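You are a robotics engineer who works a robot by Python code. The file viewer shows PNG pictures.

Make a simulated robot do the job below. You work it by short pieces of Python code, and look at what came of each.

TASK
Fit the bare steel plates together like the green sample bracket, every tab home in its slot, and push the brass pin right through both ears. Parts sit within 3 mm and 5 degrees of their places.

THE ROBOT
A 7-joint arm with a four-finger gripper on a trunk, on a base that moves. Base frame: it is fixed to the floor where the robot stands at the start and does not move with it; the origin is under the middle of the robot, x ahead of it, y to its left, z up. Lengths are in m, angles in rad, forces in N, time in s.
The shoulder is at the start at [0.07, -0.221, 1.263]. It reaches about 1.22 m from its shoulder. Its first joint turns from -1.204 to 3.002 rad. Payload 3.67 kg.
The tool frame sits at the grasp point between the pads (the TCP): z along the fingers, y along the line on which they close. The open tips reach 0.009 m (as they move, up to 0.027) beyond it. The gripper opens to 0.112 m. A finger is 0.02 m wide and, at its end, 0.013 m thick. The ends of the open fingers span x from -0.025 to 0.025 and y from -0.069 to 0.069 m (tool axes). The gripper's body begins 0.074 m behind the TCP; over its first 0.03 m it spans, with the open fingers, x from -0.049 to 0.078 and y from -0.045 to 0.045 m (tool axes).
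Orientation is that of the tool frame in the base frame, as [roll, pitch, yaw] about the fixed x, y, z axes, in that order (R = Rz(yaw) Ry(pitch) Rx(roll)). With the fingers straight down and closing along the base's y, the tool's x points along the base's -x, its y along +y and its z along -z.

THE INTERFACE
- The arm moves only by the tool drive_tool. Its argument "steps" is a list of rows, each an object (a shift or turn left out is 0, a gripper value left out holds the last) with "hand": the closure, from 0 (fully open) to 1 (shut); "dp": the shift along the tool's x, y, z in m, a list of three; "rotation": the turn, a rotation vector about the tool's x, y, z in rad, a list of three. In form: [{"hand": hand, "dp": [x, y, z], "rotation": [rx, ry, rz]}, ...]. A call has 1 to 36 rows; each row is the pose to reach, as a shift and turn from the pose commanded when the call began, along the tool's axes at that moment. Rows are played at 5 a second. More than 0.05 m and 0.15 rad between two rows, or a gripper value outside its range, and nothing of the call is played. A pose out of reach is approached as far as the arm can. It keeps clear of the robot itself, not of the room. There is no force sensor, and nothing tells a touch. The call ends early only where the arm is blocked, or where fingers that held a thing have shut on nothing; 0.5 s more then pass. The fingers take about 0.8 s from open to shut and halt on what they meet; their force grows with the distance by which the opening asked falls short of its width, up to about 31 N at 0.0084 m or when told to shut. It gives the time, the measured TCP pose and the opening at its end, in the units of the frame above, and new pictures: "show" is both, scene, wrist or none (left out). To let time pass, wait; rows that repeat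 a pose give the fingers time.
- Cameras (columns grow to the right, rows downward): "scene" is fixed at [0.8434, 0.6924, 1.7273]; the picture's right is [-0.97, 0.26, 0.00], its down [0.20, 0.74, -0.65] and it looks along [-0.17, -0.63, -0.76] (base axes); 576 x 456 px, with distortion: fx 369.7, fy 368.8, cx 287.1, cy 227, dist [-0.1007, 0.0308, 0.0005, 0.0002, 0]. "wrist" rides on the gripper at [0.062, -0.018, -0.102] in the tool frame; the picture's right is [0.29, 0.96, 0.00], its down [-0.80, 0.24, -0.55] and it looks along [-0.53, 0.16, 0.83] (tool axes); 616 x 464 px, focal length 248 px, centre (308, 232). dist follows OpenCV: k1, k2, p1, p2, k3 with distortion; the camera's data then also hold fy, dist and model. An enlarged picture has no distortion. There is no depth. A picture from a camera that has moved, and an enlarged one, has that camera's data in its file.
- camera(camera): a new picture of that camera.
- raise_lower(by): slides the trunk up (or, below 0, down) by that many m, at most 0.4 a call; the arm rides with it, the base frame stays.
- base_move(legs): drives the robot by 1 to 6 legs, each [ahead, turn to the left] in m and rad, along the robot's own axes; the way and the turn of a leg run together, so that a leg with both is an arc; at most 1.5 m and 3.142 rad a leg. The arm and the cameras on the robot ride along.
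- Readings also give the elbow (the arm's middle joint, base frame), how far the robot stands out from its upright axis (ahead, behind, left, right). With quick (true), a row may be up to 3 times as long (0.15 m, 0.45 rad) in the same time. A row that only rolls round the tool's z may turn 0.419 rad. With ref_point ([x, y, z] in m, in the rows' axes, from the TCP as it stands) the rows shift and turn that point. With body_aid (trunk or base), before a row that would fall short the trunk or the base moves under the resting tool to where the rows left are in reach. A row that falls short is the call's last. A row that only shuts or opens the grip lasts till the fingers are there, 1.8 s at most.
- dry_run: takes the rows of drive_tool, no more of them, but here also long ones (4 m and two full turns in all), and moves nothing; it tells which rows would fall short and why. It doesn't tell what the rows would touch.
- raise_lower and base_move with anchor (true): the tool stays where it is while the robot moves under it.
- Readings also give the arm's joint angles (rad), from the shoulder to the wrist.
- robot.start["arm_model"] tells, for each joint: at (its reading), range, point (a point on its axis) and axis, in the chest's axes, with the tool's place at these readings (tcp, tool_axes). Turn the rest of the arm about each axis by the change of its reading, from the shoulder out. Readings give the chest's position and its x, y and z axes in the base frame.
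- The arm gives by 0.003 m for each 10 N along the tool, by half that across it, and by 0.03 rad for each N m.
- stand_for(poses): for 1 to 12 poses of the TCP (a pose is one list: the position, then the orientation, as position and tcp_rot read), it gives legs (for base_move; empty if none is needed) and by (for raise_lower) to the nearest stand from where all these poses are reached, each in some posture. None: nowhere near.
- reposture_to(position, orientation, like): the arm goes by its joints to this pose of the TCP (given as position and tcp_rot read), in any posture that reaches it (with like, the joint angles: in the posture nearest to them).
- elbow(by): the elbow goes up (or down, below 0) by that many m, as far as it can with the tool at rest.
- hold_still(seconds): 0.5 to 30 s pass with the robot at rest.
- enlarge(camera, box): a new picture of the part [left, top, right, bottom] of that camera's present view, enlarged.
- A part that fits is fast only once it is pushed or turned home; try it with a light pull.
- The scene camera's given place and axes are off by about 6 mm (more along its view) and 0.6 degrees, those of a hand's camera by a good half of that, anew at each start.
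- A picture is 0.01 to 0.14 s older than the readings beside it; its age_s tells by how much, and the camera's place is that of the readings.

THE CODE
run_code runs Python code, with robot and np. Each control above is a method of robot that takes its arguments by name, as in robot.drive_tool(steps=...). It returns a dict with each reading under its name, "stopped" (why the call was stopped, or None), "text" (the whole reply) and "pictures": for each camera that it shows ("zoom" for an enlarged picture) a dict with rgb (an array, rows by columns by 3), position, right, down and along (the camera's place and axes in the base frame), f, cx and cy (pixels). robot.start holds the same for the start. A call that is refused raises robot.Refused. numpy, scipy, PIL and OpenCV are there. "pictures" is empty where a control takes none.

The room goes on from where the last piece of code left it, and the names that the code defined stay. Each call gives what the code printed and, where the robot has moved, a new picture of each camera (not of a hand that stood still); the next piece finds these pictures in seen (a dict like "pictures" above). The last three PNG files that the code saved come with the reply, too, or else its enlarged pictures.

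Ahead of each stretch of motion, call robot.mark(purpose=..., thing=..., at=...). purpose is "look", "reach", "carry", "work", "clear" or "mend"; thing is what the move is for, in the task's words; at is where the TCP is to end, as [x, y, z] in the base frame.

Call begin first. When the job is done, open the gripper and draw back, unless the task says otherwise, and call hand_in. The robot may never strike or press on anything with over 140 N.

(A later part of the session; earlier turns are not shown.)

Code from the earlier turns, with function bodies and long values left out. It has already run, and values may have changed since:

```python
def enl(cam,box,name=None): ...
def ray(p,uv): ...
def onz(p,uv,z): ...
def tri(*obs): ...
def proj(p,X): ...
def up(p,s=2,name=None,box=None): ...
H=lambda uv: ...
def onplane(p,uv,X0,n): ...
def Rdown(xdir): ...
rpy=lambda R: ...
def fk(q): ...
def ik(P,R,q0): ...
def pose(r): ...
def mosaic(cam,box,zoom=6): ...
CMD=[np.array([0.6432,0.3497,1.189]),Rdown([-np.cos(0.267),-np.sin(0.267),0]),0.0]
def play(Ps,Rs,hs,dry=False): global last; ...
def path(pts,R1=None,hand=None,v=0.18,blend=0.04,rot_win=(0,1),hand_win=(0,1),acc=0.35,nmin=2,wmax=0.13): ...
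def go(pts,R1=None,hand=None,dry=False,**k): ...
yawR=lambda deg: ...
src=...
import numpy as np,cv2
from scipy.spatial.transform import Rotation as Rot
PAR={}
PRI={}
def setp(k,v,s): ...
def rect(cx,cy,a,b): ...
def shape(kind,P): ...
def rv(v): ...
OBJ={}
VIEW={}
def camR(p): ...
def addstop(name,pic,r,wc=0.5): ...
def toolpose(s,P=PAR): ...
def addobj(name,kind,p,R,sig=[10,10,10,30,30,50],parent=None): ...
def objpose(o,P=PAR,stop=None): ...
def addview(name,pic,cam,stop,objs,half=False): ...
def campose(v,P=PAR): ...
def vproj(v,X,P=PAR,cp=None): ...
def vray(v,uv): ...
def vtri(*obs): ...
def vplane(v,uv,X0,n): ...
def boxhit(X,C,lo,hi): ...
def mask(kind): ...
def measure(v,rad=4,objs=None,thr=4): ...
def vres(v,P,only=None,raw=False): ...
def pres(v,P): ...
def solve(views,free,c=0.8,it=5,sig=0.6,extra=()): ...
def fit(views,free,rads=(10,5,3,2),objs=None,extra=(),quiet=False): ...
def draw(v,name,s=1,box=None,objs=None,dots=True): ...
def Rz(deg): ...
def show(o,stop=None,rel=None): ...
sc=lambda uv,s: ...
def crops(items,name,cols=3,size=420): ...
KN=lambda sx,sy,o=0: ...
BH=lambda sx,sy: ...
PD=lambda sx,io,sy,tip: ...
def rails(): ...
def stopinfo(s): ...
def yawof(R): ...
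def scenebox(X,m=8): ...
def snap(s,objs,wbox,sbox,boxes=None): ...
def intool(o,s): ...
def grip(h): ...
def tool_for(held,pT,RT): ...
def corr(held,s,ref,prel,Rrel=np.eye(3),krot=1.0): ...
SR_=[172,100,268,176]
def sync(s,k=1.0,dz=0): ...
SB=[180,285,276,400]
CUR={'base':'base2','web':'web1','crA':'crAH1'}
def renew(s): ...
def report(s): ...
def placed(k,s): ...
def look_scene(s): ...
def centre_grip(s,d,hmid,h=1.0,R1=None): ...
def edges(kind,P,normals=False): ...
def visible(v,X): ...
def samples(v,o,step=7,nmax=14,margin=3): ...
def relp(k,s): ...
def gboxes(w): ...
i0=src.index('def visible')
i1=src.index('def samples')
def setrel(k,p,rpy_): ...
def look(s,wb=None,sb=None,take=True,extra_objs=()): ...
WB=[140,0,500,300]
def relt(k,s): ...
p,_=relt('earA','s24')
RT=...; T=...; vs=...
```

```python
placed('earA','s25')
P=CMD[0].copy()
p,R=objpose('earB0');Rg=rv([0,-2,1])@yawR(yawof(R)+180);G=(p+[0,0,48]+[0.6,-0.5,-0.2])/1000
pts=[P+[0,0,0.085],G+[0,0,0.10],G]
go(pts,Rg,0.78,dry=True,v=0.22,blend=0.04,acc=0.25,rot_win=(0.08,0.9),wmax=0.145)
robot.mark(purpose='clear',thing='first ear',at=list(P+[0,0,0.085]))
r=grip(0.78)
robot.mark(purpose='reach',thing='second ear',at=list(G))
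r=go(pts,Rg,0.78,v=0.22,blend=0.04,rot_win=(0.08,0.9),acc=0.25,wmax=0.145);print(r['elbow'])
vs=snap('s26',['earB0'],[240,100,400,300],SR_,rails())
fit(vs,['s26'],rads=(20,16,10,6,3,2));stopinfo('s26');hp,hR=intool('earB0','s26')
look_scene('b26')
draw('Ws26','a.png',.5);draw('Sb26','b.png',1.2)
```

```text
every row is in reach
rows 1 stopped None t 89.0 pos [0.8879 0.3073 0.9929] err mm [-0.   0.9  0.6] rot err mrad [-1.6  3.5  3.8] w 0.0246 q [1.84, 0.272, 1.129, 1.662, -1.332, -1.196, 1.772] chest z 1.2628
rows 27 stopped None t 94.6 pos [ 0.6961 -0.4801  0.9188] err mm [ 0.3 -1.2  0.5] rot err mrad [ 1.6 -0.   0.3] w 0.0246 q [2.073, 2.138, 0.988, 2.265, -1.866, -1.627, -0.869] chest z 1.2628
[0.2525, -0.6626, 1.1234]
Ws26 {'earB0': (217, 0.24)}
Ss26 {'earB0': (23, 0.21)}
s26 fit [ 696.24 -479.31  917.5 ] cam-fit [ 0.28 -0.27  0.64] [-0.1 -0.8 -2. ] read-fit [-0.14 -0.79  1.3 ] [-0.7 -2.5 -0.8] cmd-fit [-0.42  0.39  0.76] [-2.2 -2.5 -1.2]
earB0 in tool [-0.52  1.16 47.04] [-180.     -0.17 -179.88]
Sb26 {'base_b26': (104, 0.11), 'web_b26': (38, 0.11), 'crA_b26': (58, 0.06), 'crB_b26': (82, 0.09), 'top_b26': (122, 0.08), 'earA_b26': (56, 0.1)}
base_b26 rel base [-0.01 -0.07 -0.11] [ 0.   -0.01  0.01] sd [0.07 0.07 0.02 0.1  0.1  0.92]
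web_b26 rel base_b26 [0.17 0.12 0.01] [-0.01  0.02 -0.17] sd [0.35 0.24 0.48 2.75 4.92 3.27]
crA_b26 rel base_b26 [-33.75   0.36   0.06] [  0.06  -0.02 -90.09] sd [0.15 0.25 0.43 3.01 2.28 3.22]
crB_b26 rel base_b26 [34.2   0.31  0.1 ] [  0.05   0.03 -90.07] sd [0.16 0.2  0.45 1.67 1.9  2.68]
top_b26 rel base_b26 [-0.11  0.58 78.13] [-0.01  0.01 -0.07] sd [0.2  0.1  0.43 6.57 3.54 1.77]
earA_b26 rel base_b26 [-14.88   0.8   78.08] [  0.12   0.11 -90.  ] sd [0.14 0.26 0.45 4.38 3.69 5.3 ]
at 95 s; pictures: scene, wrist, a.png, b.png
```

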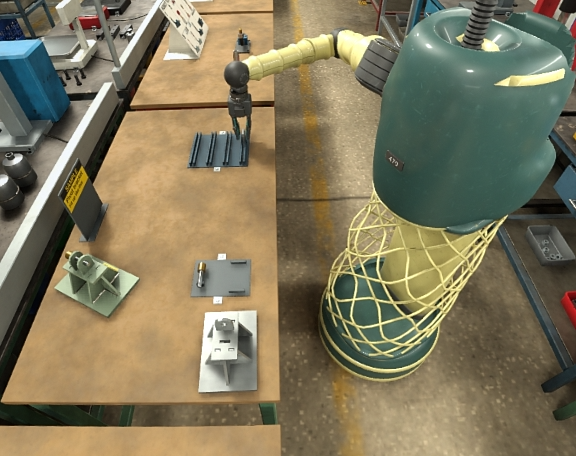

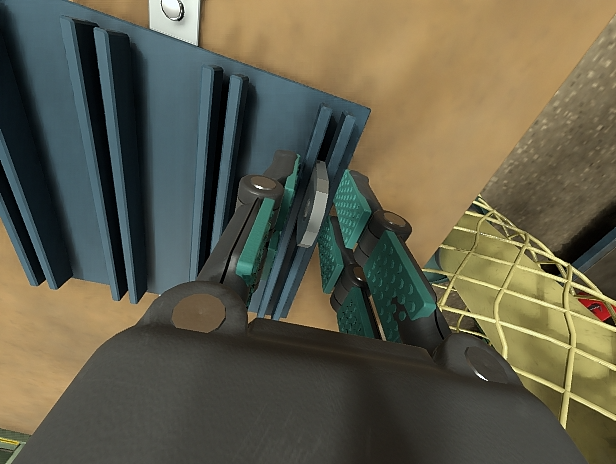

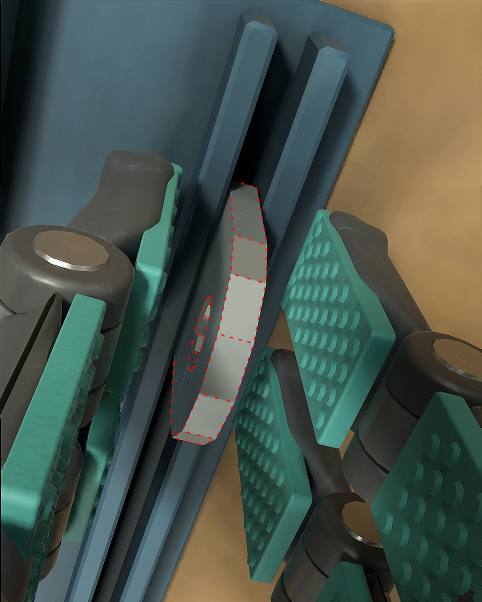

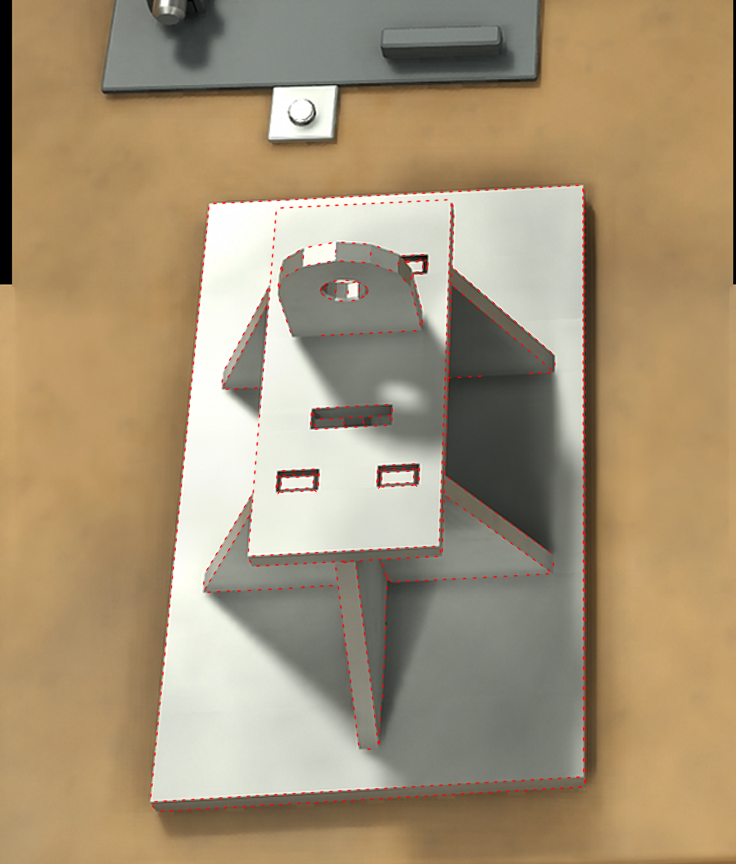

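```python
r=centre_grip('s26',[0,hp[1]*.7,-0.8],0.85)
assert 0.004<r['gripper_width']<0.008
addobj('earBH0','ear',[-0.2,0.1,48],Rot.from_euler('xyz',[180,-0.15,180],degrees=True).as_matrix(),[2,2,2,30,30,30],'tool')
tp_,tR_=objpose(CUR['top'])
T,RT=tool_for('earBH0',tp_+tR_@[15,0,11],tR_@Rz(-90));T=T+np.array([0.9,-0.9,0])/1000;RT=rv([-1,-1,-4])@RT
P=CMD[0]
pts=[P+[0,0,0.13],T+[0,0,0.08],T]
go(pts,RT,dry=True,v=0.2,blend=0.04,rot_win=(0.1,0.88),acc=0.18,wmax=0.145)
robot.mark(purpose='carry',thing='second ear',at=list(T-[0,0,0.011]))
r=go(pts,RT,v=0.2,blend=0.04,rot_win=(0.1,0.88),acc=0.18,wmax=0.145)
CUR['earB']='earBH0'
WB=[110,0,470,300]
vs=look('s27');print(relt('earB','s27')[0])
draw('Ws27','a.png',.55);draw('Ss27','b.png',1.3)
```

```text
rows 3 stopped None t 95.5 pos [ 0.6953 -0.4787  0.9188] err mm [ 0.3  0.  -0.3] rot err mrad [ 3.5 -0.5  0.3] w 0.0059 q [2.072, 2.142, 0.993, 2.269, -1.864, -1.628, -0.869] chest z 1.2628
every row is in reach
rows 32 stopped None t 102.2 pos [0.8938 0.3355 1.0068] err mm [-0.8  0.1  0.7] rot err mrad [0.3 3.8 1.7] w 0.0059 q [1.77, 0.251, 1.243, 1.592, -1.375, -1.297, 1.77] chest z 1.2633
Ws27 {'base_s27': (80, 0.09), 'web_s27': (66, 0.06), 'crA_s27': (147, 0.13), 'crB_s27': (75, 0.25), 'top_s27': (195, 0.11), 'earA_s27': (133, 0.24), 'earB_s27': (84, 0.08)}
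Ss27 {'base_s27': (104, 0.12), 'web_s27': (37, 0.11), 'crA_s27': (34, 0.05), 'crB_s27': (83, 0.07), 'top_s27': (85, 0.09), 'earA_s27': (5, 0.46), 'earB_s27': (3, 0.68)}
s27 fit [ 894.46  335.9  1007.11] cam-fit [-0.15 -0.41  0.18] [ 0.1  0.1 -0.3] read-fit [-0.66 -0.4  -0.31] [-0.3  0.3 -0.7] cmd-fit [ 0.1  -0.45 -1.04] [-0.5 -3.4 -2.4]
base_s27 rel base [ 0.   -0.06 -0.11] [ 0.   -0.01 -0.01] sd [0.06 0.05 0.02 0.1  0.1  0.64]
web_s27 rel base_s27 [ 0.14  0.11 -0.04] [ 0.03 -0.   -0.15] sd [0.04 0.05 0.09 1.82 1.17 0.56]
crA_s27 rel base_s27 [-33.79   0.3   -0.  ] [  0.07   0.02 -90.05] sd [0.05 0.06 0.13 0.86 0.87 0.84]
crB_s27 rel base_s27 [34.15  0.28  0.  ] [  0.06   0.04 -90.06] sd [0.05 0.09 0.14 1.1  0.87 1.69]
top_s27 rel base_s27 [-0.18  0.54 77.98] [ 0.01  0.04 -0.06] sd [0.06 0.05 0.07 1.73 1.6  0.56]
earA_s27 rel base_s27 [-14.94   0.88  78.49] [  0.03  -0.05 -89.94] sd [0.08 0.07 0.24 0.97 1.42 1.4 ]
earB_s27 rel base_s27 [14.5  -0.57 89.7 ] [ -0.2    0.17 -90.16] sd [0.05 0.05 0.09 1.02 0.92 1.59]
earB_s27 in tool [-0.54  0.04 48.46] [ 179.87   -0.2  -179.99]
[14.664  -1.0922 11.7364]
at 102 s; pictures: scene, wrist, a.png, b.png
```

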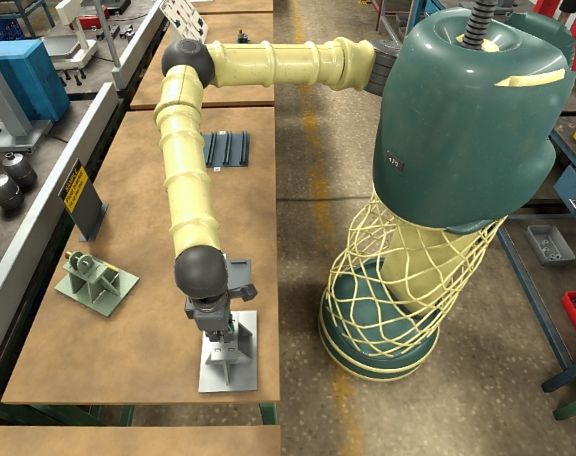

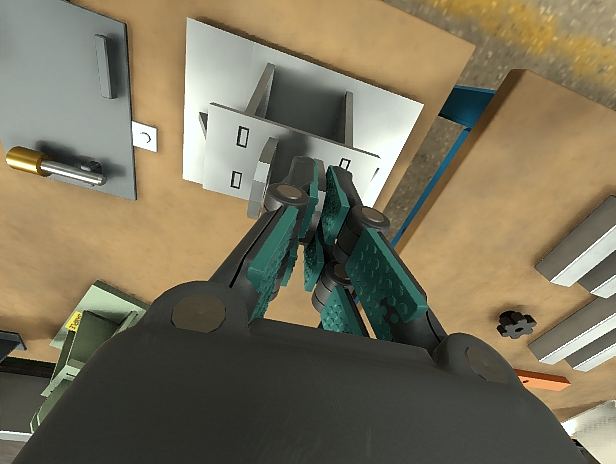

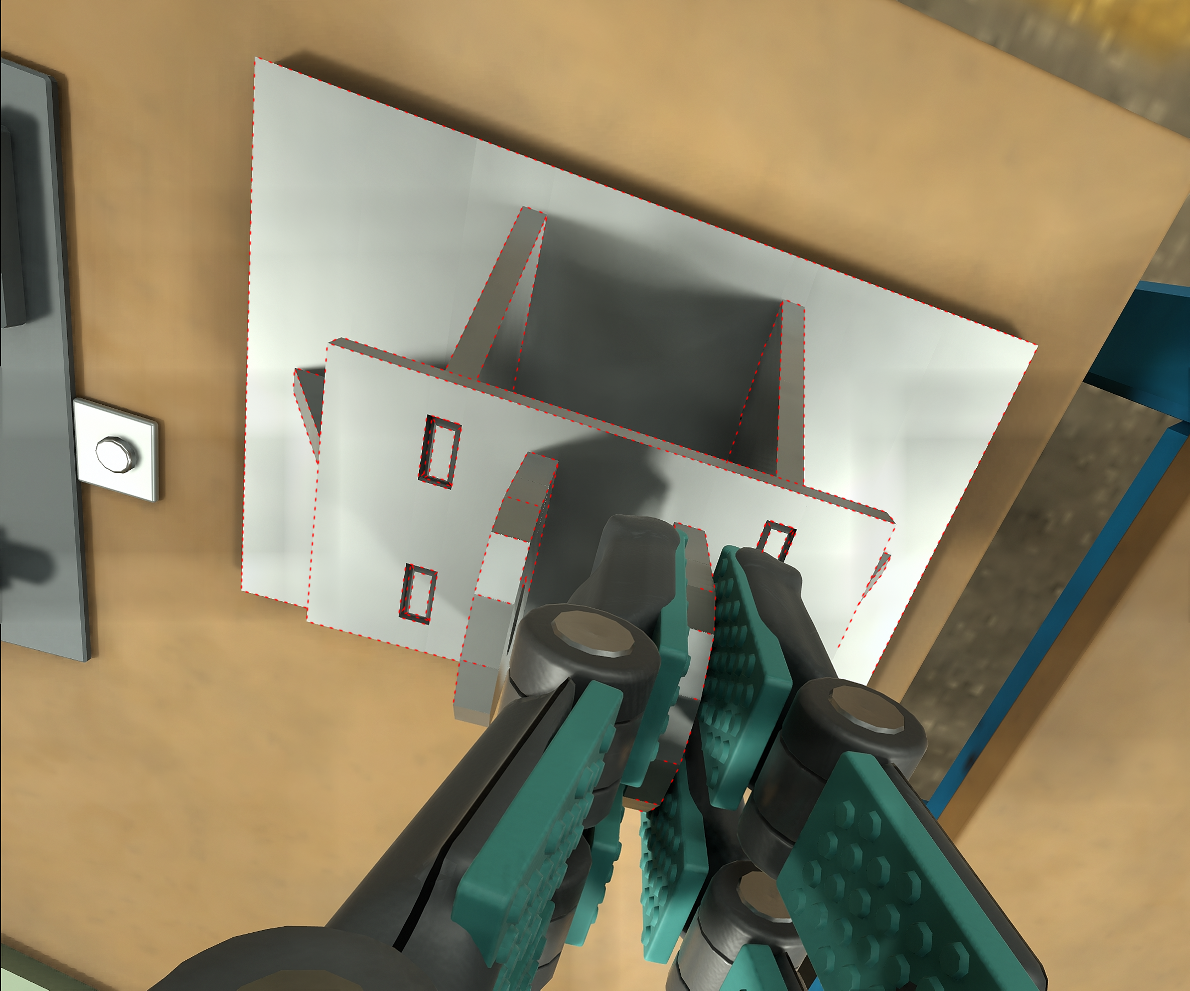

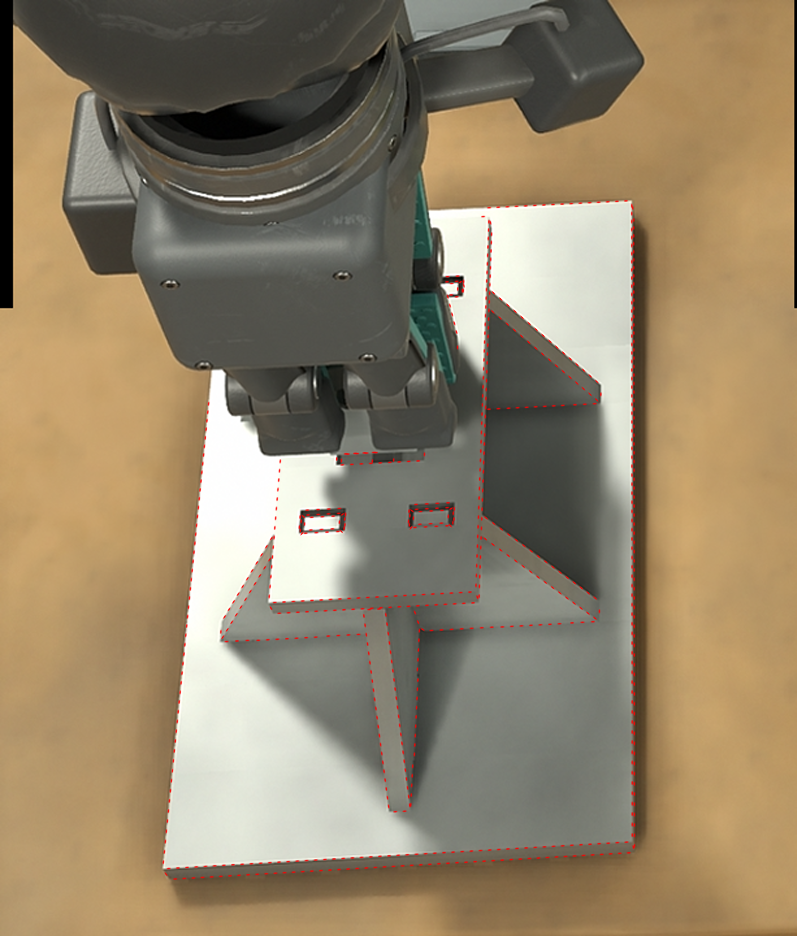

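```python
T,RT=corr(CUR['earB'],'s27',CUR['top'],[14.95,-0.15,8.3],Rz(-90),krot=0.2)
r=go([T],RT,v=0.01,acc=0.04)
vs=look('s28')
p,_=relt('earB','s28');print(p)
if np.abs(p[:2]-[15,0]).max()<0.8:
    T,RT=corr(CUR['earB'],'s28',CUR['top'],[15,0.1,-2.5],Rz(-90),krot=0.3)
    robot.mark(purpose='work',thing='second ear',at=list(T))
    r=go([T],RT,v=0.012,acc=0.05)
    vs=look('s29')
draw(vs[0],'a.png',.4);draw(vs[1],'b.png',1.3)
```

```text
move mm [-0.89  0.46 -3.44] turn mrad [ 0.4 -0.7  0.4]
rows 4 stopped None t 103.4 pos [0.8935 0.3357 1.0042] err mm [-0.2 -0.2  1.6] rot err mrad [-0.1  4.4  1.4] w 0.0059 q [1.768, 0.25, 1.237, 1.593, -1.379, -1.29, 1.773] chest z 1.2633
Ws28 {'base_s28': (81, 0.13), 'web_s28': (64, 0.05), 'crA_s28': (145, 0.15), 'crB_s28': (64, 0.25), 'top_s28': (182, 0.11), 'earA_s28': (120, 0.15), 'earB_s28': (89, 0.08)}
Ss28 {'base_s28': (107, 0.15), 'web_s28': (36, 0.1), 'crA_s28': (31, 0.05), 'crB_s28': (80, 0.07), 'top_s28': (82, 0.11), 'earB_s28': (3, 0.85)}
s28 fit [ 892.98  336.09 1003.04] cam-fit [ 0.45 -0.41 -0.51] [ 1.1  0.9 -1.6] read-fit [ 0.52 -0.39  1.16] [-0.2  0.3 -0.2] cmd-fit [ 0.69 -0.18 -0.42] [-0.  -4.2 -1.6]
base_s28 rel base [-0.   -0.02 -0.11] [ 0.   -0.01 -0.04] sd [0.06 0.05 0.02 0.1  0.1  0.65]
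web_s28 rel base_s28 [ 0.13  0.1  -0.03] [ 0.03 -0.01 -0.15] sd [0.04 0.06 0.08 2.22 1.23 0.61]
crA_s28 rel base_s28 [-33.8    0.29  -0.1 ] [  0.08   0.06 -90.05] sd [0.05 0.06 0.13 0.88 0.89 0.87]
crB_s28 rel base_s28 [34.18  0.28  0.01] [  0.08   0.06 -90.03] sd [0.05 0.12 0.15 1.38 0.95 2.22]
top_s28 rel base_s28 [-0.19  0.52 77.99] [ 0.05  0.06 -0.06] sd [0.06 0.05 0.07 1.7  1.6  0.57]
earA_s28 rel base_s28 [-14.95   0.96  78.85] [  0.    -0.13 -89.94] sd [0.09 0.08 0.27 1.03 1.52 1.65]
earB_s28 rel base_s28 [14.34  0.9  85.67] [ -0.23   0.17 -90.18] sd [0.05 0.05 0.09 1.03 0.94 1.47]
earB_s28 in tool [-0.54  0.02 48.44] [ 179.85   -0.19 -179.96]
[14.5238  0.4082  7.6958]
move mm [  0.35   0.35 -10.2 ] turn mrad [ 0.7 -0.8  0.6]
rows 6 stopped None t 104.7 pos [0.8931 0.336  0.9946] err mm [-0.9 -0.3  2.2] rot err mrad [-1.1  4.3  1.8] w 0.0059 q [1.763, 0.244, 1.229, 1.59, -1.382, -1.279, 1.773] chest z 1.2634
Ws29 {'base_s29': (80, 0.11), 'web_s29': (42, 0.06), 'crA_s29': (130, 0.15), 'crB_s29': (57, 0.26), 'top_s29': (179, 0.11), 'earA_s29': (142, 0.14), 'earB_s29': (94, 0.07)}
Ss29 {'base_s29': (92, 0.16), 'web_s29': (38, 0.13), 'crA_s29': (27, 0.05), 'crB_s29': (71, 0.08), 'top_s29': (75, 0.07)}
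s29 fit [893.01 336.87 995.43] cam-fit [ 0.22 -0.29 -0.71] [-1.6 -0.   0.3] read-fit [ 0.09 -0.87 -0.83] [ 0.9  1.5 -0.6] cmd-fit [ 1.   -0.61 -3.  ] [ 1.9 -2.8 -2.4]
base_s29 rel base [-0.   -0.05 -0.12] [ 0.   -0.01 -0.01] sd [0.06 0.05 0.02 0.1  0.1  0.69]
web_s29 rel base_s29 [0.07 0.16 0.  ] [-0.   -0.06 -0.21] sd [0.07 0.21 0.18 2.62 1.65 2.63]
crA_s29 rel base_s29 [-33.87   0.33  -0.12] [  0.03   0.09 -90.07] sd [0.18 0.09 0.14 1.16 2.05 0.92]
crB_s29 rel base_s29 [34.14  0.29 -0.04] [  0.02   0.04 -90.04] sd [0.05 0.14 0.16 1.55 0.99 2.54]
top_s29 rel base_s29 [-0.13  0.58 77.96] [ 0.06  0.1  -0.03] sd [0.06 0.06 0.07 1.64 1.6  0.58]
earA_s29 rel base_s29 [-14.91   1.02  78.82] [ -0.    -0.18 -89.92] sd [0.08 0.08 0.23 1.   1.44 1.62]
earB_s29 rel base_s29 [15.09  0.92 78.06] [ -0.26  -0.02 -90.14] sd [0.05 0.05 0.09 1.02 0.95 1.47]
earB_s29 in tool [-0.55  0.02 48.43] [ 179.86   -0.15 -179.96]
at 105 s; pictures: scene, wrist, a.png, b.png
```

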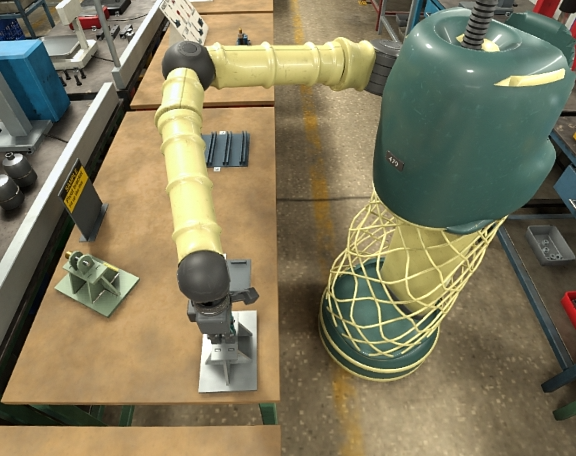

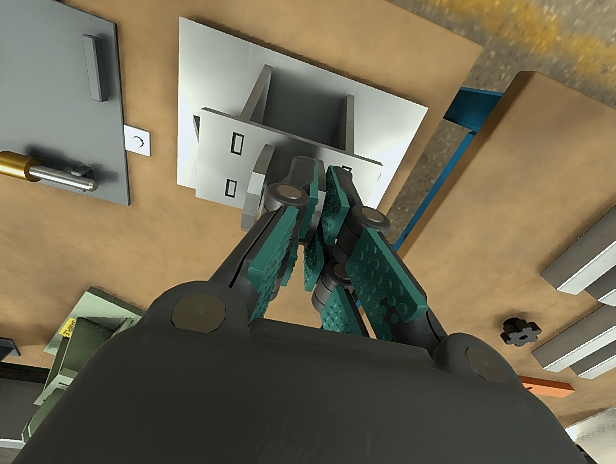

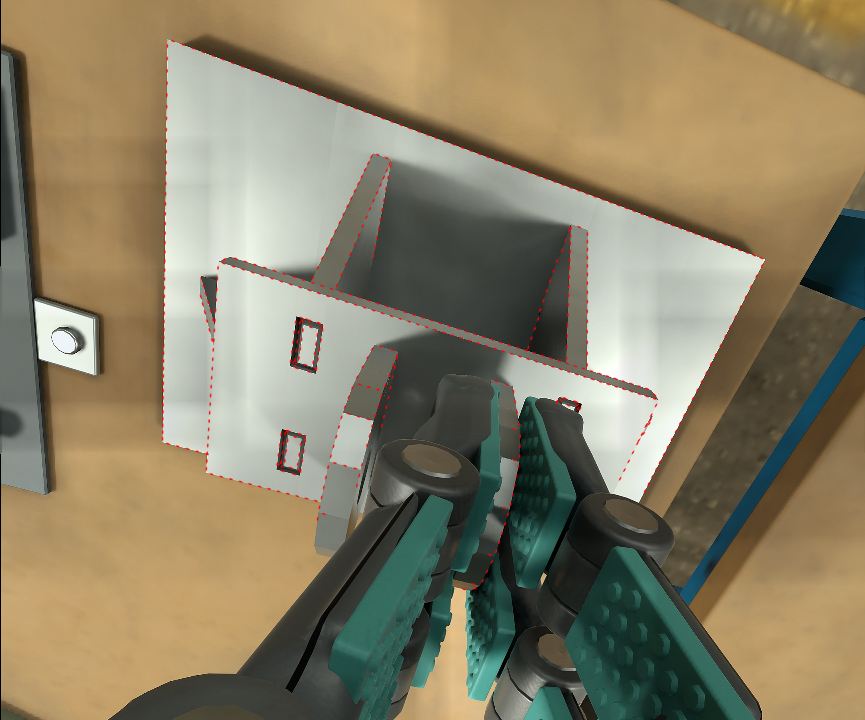

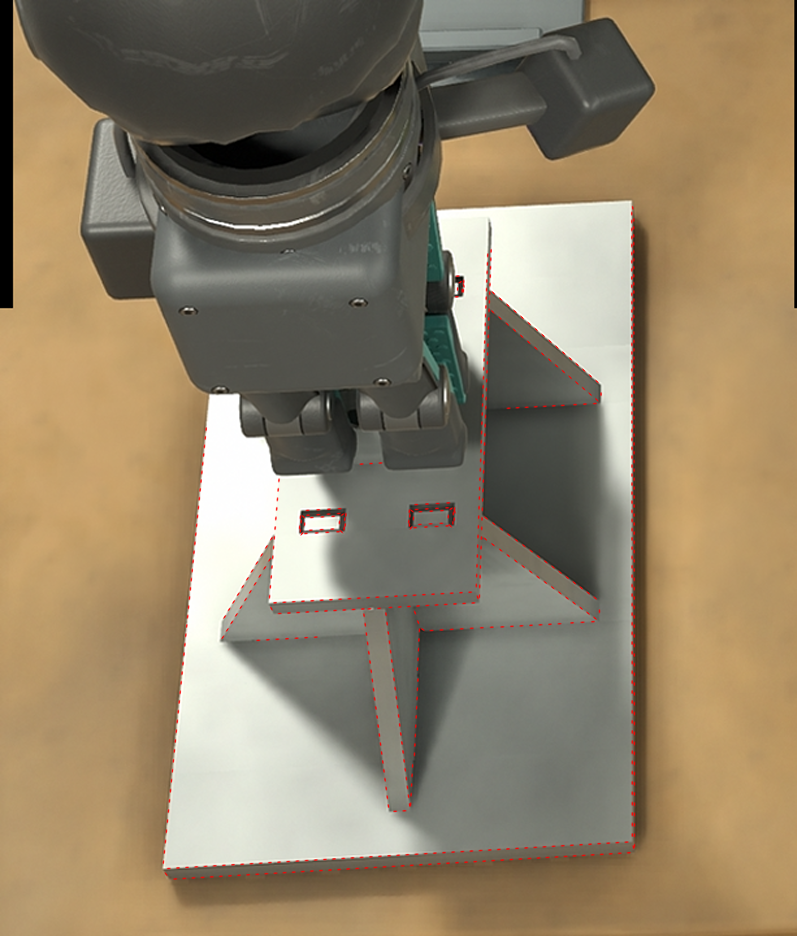

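```python
placed('earB','s29');setrel('earA',[-14.9,0.8,78.05],[0,0,-90])
P=CMD[0].copy()
p,R=objpose('pin0');Rg=rv([-1,-2.5,0.5])@yawR(yawof(R)+180);G=(p+R@[-27,0,0]+[0,0,17.5]+[0.9,0.3,0.2])/1000
pts=[P+[0,0,0.075],G+[0,0,0.15],G]
robot.mark(purpose='clear',thing='second ear',at=list(P+[0,0,0.075]))
r=grip(0.86)
robot.mark(purpose='reach',thing='brass pin',at=list(G))
r=go(pts,Rg,0.64,v=0.13,blend=0.04,rot_win=(0.09,0.88),hand_win=(0.2,0.7),acc=0.2,wmax=0.145)
vs=snap('s30',['pin0','base_s29'],[230,100,420,320],[170,235,266,340])
VIEW['Ss30']['occ']=[CUR[k] for k in CUR if k!='base']
fit(vs,['s30'],rads=(20,16,10,6,3,2),objs=['pin0']);stopinfo('s30');hp,hR=intool('pin0','s30')
look_scene('b30')
draw('Ws30','a.png',.7);draw('Ss30','c.png',1.5);draw('Sb30','b.png',1.5)
```

```text
rows 1 stopped None t 105.4 pos [0.8934 0.3359 0.9922] err mm [-0.6 -0.4 -0.2] rot err mrad [-1.1  4.3  1.8] w 0.0159 q [1.761, 0.244, 1.227, 1.59, -1.384, -1.276, 1.773] chest z 1.2633
rows 24 stopped None t 110.5 pos [0.9206 0.0602 0.8957] err mm [-0.4 -1.6  0. ] rot err mrad [-0.6  4.5  1.2] w 0.0392 q [1.655, 0.747, 1.171, 1.895, -1.621, -1.229, 0.077] chest z 1.2617
Ws30 {'pin0': (109, 0.28)}
Ss30 {'pin0': (172, 0.16)}
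s30 fit [920.58  61.58 895.85] cam-fit [-0.32  0.5  -1.04] [-0.2 -0.3 -0.9] read-fit [ 0.02 -1.38 -0.15] [-1.7  0.7 -2.8] cmd-fit [ 0.39  0.23 -0.19] [-1.2 -3.8 -4. ]
pin0 in tool [-26.82   0.34  17.83] [ 179.93    0.14 -179.74]
Sb30 {'base_b30': (107, 0.12), 'web_b30': (37, 0.12), 'crA_b30': (53, 0.07), 'crB_b30': (84, 0.08), 'top_b30': (112, 0.08), 'earA_b30': (50, 0.1), 'earB_b30': (53, 0.12)}
base_b30 rel base [-0.   -0.08 -0.12] [ 0.   -0.01  0.01] sd [0.07 0.07 0.02 0.1  0.1  0.92]
web_b30 rel base_b30 [0.09 0.18 0.  ] [ 0.06 -0.23 -0.19] sd [0.37 0.26 0.49 2.97 4.7  3.81]
crA_b30 rel base_b30 [-33.92   0.41  -0.09] [  0.02   0.01 -90.21] sd [0.25 0.31 0.44 3.58 3.13 7.17]
crB_b30 rel base_b30 [34.15  0.3  -0.  ] [  0.03   0.03 -90.06] sd [0.16 0.2  0.45 1.64 1.9  2.66]
top_b30 rel base_b30 [-0.11  0.57 78.01] [-0.21  0.05  0.05] sd [0.2  0.11 0.43 6.84 2.71 2.04]
earA_b30 rel base_b30 [-14.85   0.79  78.04] [  0.09   0.09 -89.97] sd [0.15 0.26 0.45 4.25 4.14 5.19]
earB_b30 rel base_b30 [15.15  0.87 78.11] [ -0.02   0.06 -90.06] sd [0.14 0.24 0.45 4.09 3.89 5.02]
at 111 s; pictures: scene, wrist, a.png, c.png, b.png
```

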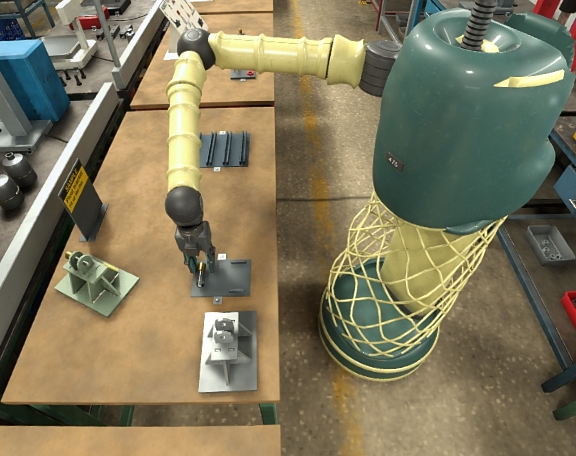

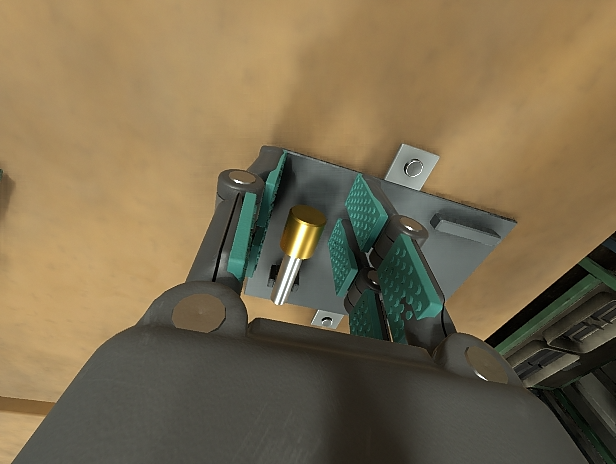

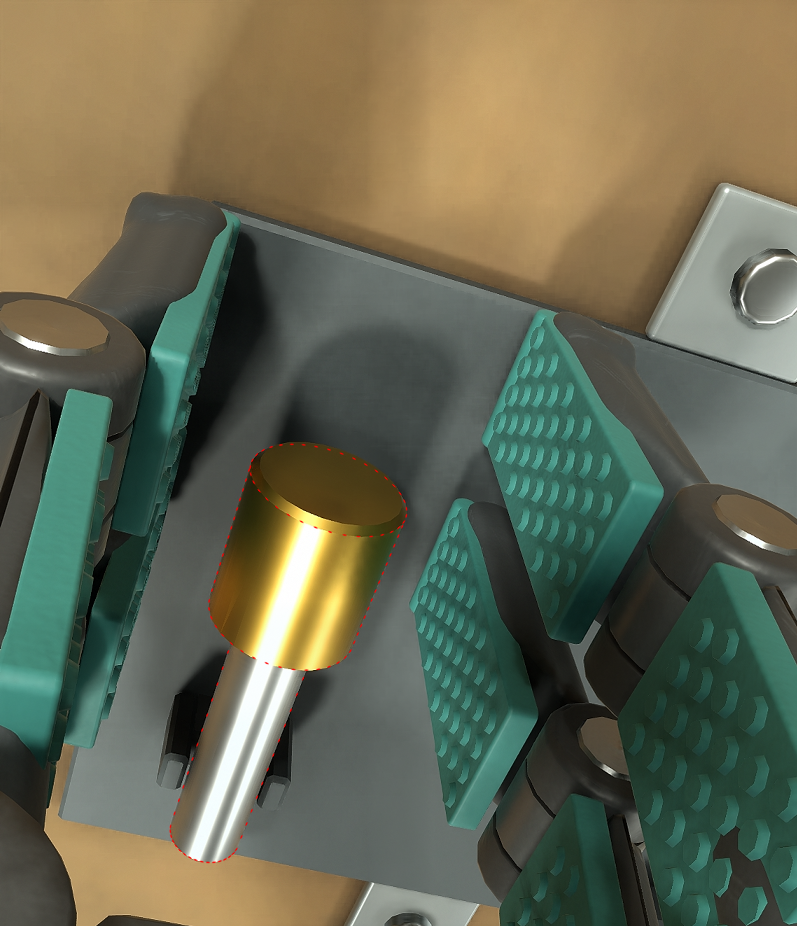

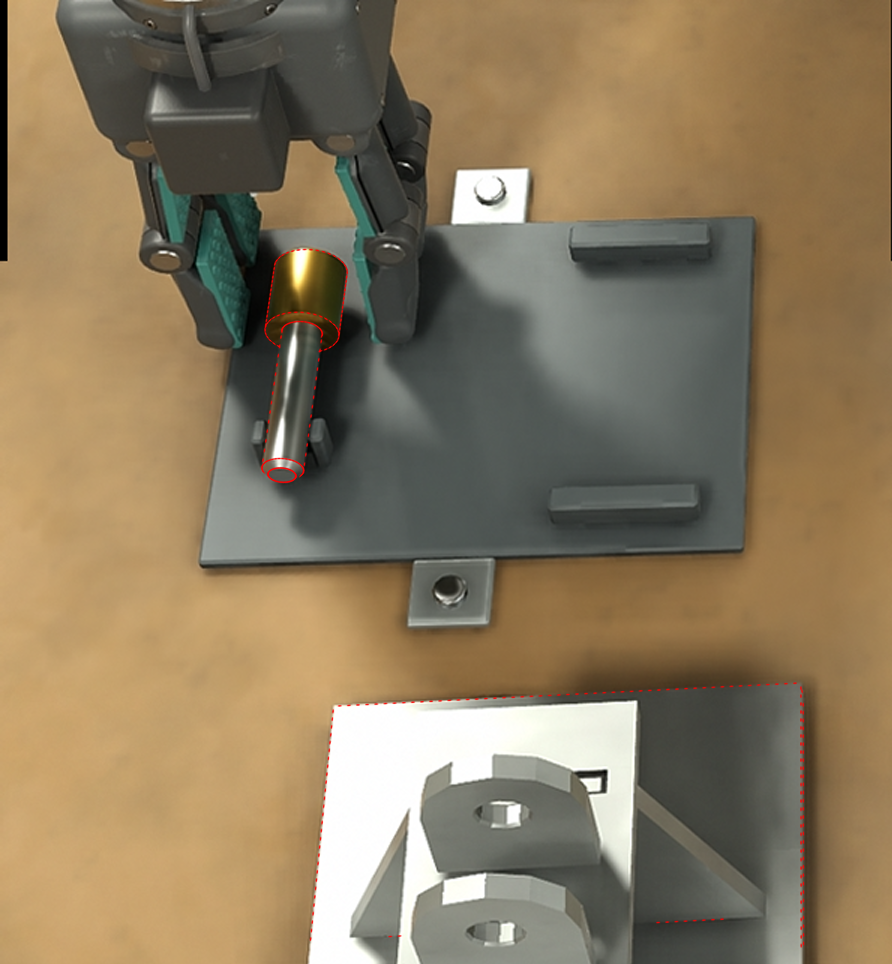

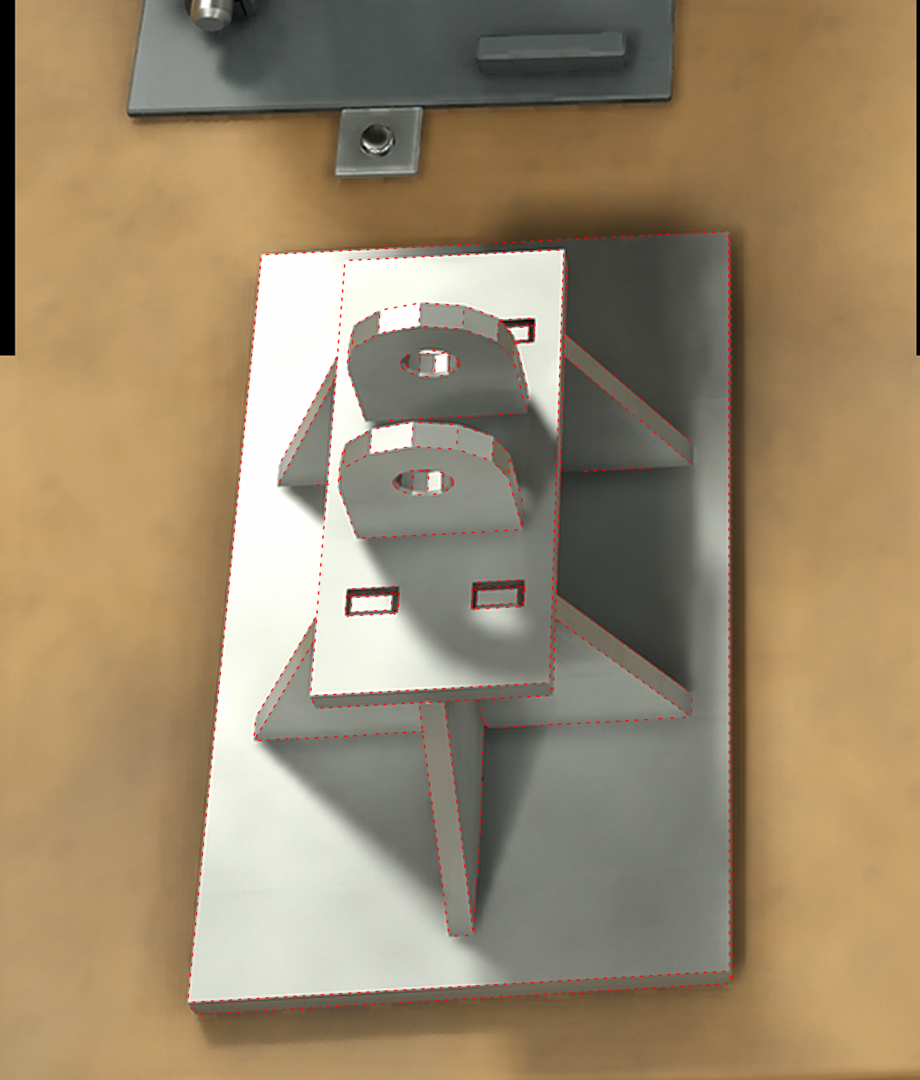

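```python
r=play([CMD[0]]*2,[CMD[1]]*2,[0.77,1.0])
addobj('pinH0','pin',hp,hR,[2,2,2,.01,30,30],'tool')
vs=snap('s31',['pinH0'],[230,100,420,320],[160,235,256,311])
fit(vs,['s31','pinH0'],rads=(20,16,10,6,3,2));stopinfo('s31');intool('pinH0','s31');show('pinH0','s31','pin0')
draw('Ws31','a.png',.7);draw('Ss31','c.png',1.5)
```

```text
rows 2 stopped None t 111.5 pos [0.9201 0.061  0.8957] err mm [-0.9 -0.8  0. ] rot err mrad [1.6 5.  1.2] w 0.0216 q [1.656, 0.745, 1.171, 1.895, -1.62, -1.229, 0.077] chest z 1.2617
Ws31 {'pinH0': (79, 0.19)}
Ss31 {'pinH0': (141, 0.16)}
s31 fit [920.34  62.22 896.08] cam-fit [-0.71  0.8   0.56] [-0.1 -0.1  1.4] read-fit [-0.24 -1.22 -0.38] [ 0.1  0.2 -0.6] cmd-fit [ 0.63 -0.41 -0.43] [-1.5 -4.8 -1.9]
pinH0 in tool [-26.     0.    18.27] [ 179.93    0.01 -179.76]
pinH0 rel pin0 [-0.25  0.01 -0.21] [ 0.06  0.12 -0.11] sd [0.12 0.04 0.15 0.01 1.23 0.73]
at 112 s; pictures: scene, wrist, a.png, c.png
```

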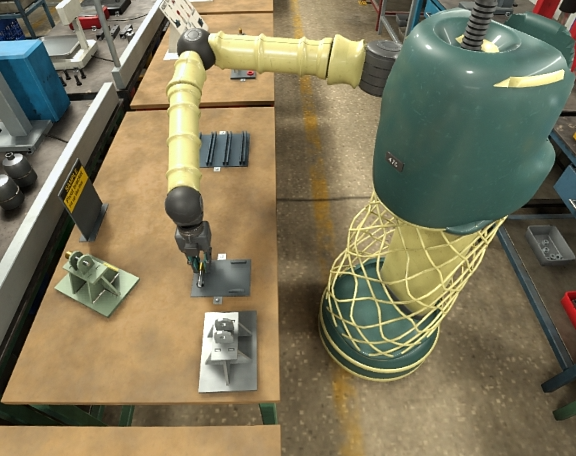

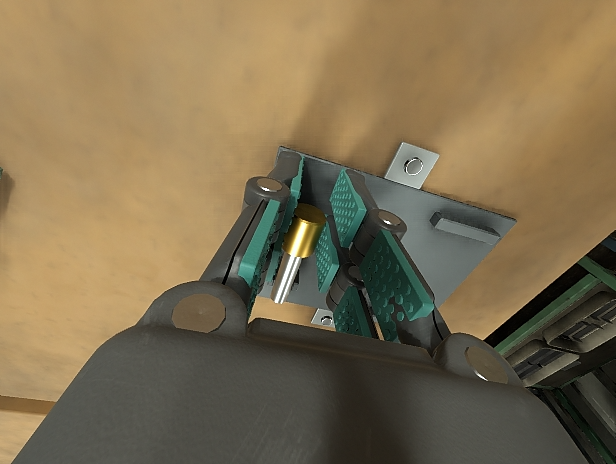

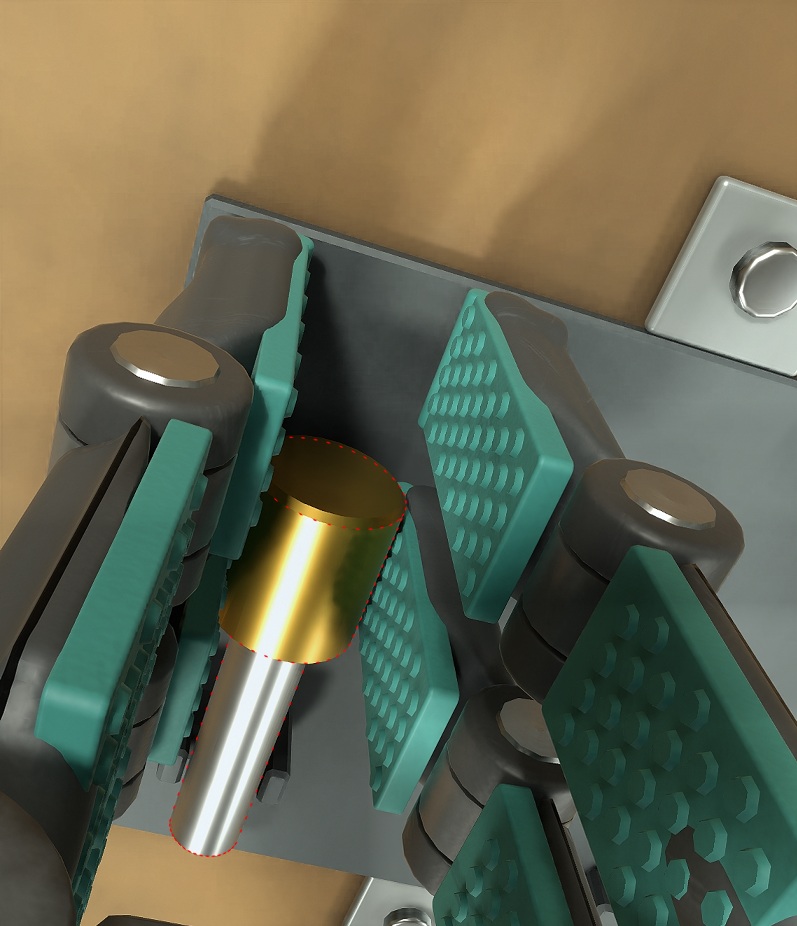

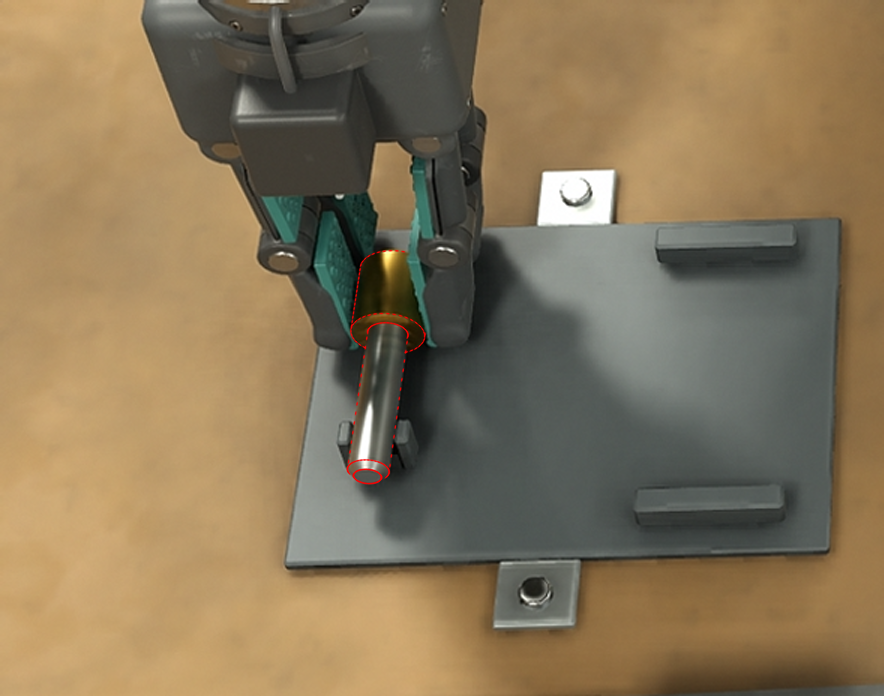

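```python
bp,bR=objpose(CUR['base'])
T,RT=tool_for('pinH0',bp+bR@[-76,0.83,108],bR);T=T+np.array([0.5,-0.3,-0.2])/1000;RT=rv([-1,-3,-2])@RT
P=CMD[0]
pts=[P+[0,0,0.07],T-bR[:,0]*0.055,T]
robot.mark(purpose='carry',thing='brass pin',at=list(T))
r=go(pts,RT,v=0.1,blend=0.035,rot_win=(0.14,0.8),acc=0.12)
CUR['pin']='pinH0'
_renew=renew
def renew(s):
    n=_renew(s)
    if 'pin' in CUR: PRI[CUR['pin']][1][3]=.01
    return n
WB=[200,130,440,335];SB=[178,265,274,400]
vs=look('s32')
draw('Ws32','a.png',1);draw('Ss32','b.png',1.3)
```

```text
rows 17 stopped None t 115.2 pos [0.8669 0.2216 0.9957] err mm [-2.3 -0.4  0.7] rot err mrad [ 2.1 -2.4  4.6] w 0.0216 q [1.738, 0.482, 1.276, 1.852, -1.487, -1.321, 0.246] chest z 1.2638
Ws32 {'base_s32': (66, 0.1), 'web_s32': (12, 0.02), 'crA_s32': (20, 0.28), 'crB_s32': (27, 0.25), 'top_s32': (32, 0.08), 'earA_s32': (32, 0.16), 'pin_s32': (76, 0.17)}
Ss32 {'base_s32': (109, 0.14), 'web_s32': (39, 0.12), 'crA_s32': (57, 0.03), 'crB_s32': (70, 0.09), 'top_s32': (100, 0.08), 'earA_s32': (54, 0.17), 'earB_s32': (52, 0.13), 'pin_s32': (132, 0.18)}
s32 fit [867.94 221.98 995.89] cam-fit [0.21 0.59 0.2 ] [0.7 0.7 0.2] read-fit [-1.04 -0.38 -0.19] [-1.  -1.9 -0.2] cmd-fit [ 1.26 -0.02 -0.86] [-3.1  0.5 -4.8]
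base_s32 rel base [-0.05  0.02 -0.11] [ 0.   -0.01 -0.02] sd [0.06 0.06 0.02 0.1  0.1  0.64]
web_s32 rel base_s32 [ 0.17  0.17 -0.03] [ 0.01 -0.03 -0.15] sd [0.33 0.1  0.48 2.43 4.83 0.89]
crA_s32 rel base_s32 [-33.97   0.46  -0.08] [ -0.07   0.08 -90.25] sd [0.16 0.23 0.13 3.02 2.1  4.77]
crB_s32 rel base_s32 [34.04  0.29 -0.06] [ -0.07   0.01 -90.01] sd [0.11 0.23 0.26 2.47 2.06 3.5 ]
top_s32 rel base_s32 [-0.07  0.61 77.99] [ 0.06 -0.01 -0.01] sd [0.07 0.07 0.12 5.26 2.55 1.27]
earA_s32 rel base_s32 [-14.82   0.84  78.06] [  0.11   0.12 -89.84] sd [0.09 0.15 0.11 4.09 2.72 4.69]
earB_s32 rel base_s32 [15.24  0.93 78.16] [  0.01   0.12 -89.97] sd [0.14 0.25 0.45 4.09 3.84 5.  ]
pin_s32 rel base_s32 [-76.4    1.4  108.79] [-0.17 -0.13  0.22] sd [0.06 0.02 0.08 0.01 0.84 0.55]
pin_s32 in tool [-25.94   0.01  18.21] [ 179.93   -0.03 -179.79]
at 115 s; pictures: scene, wrist, a.png, b.png
```

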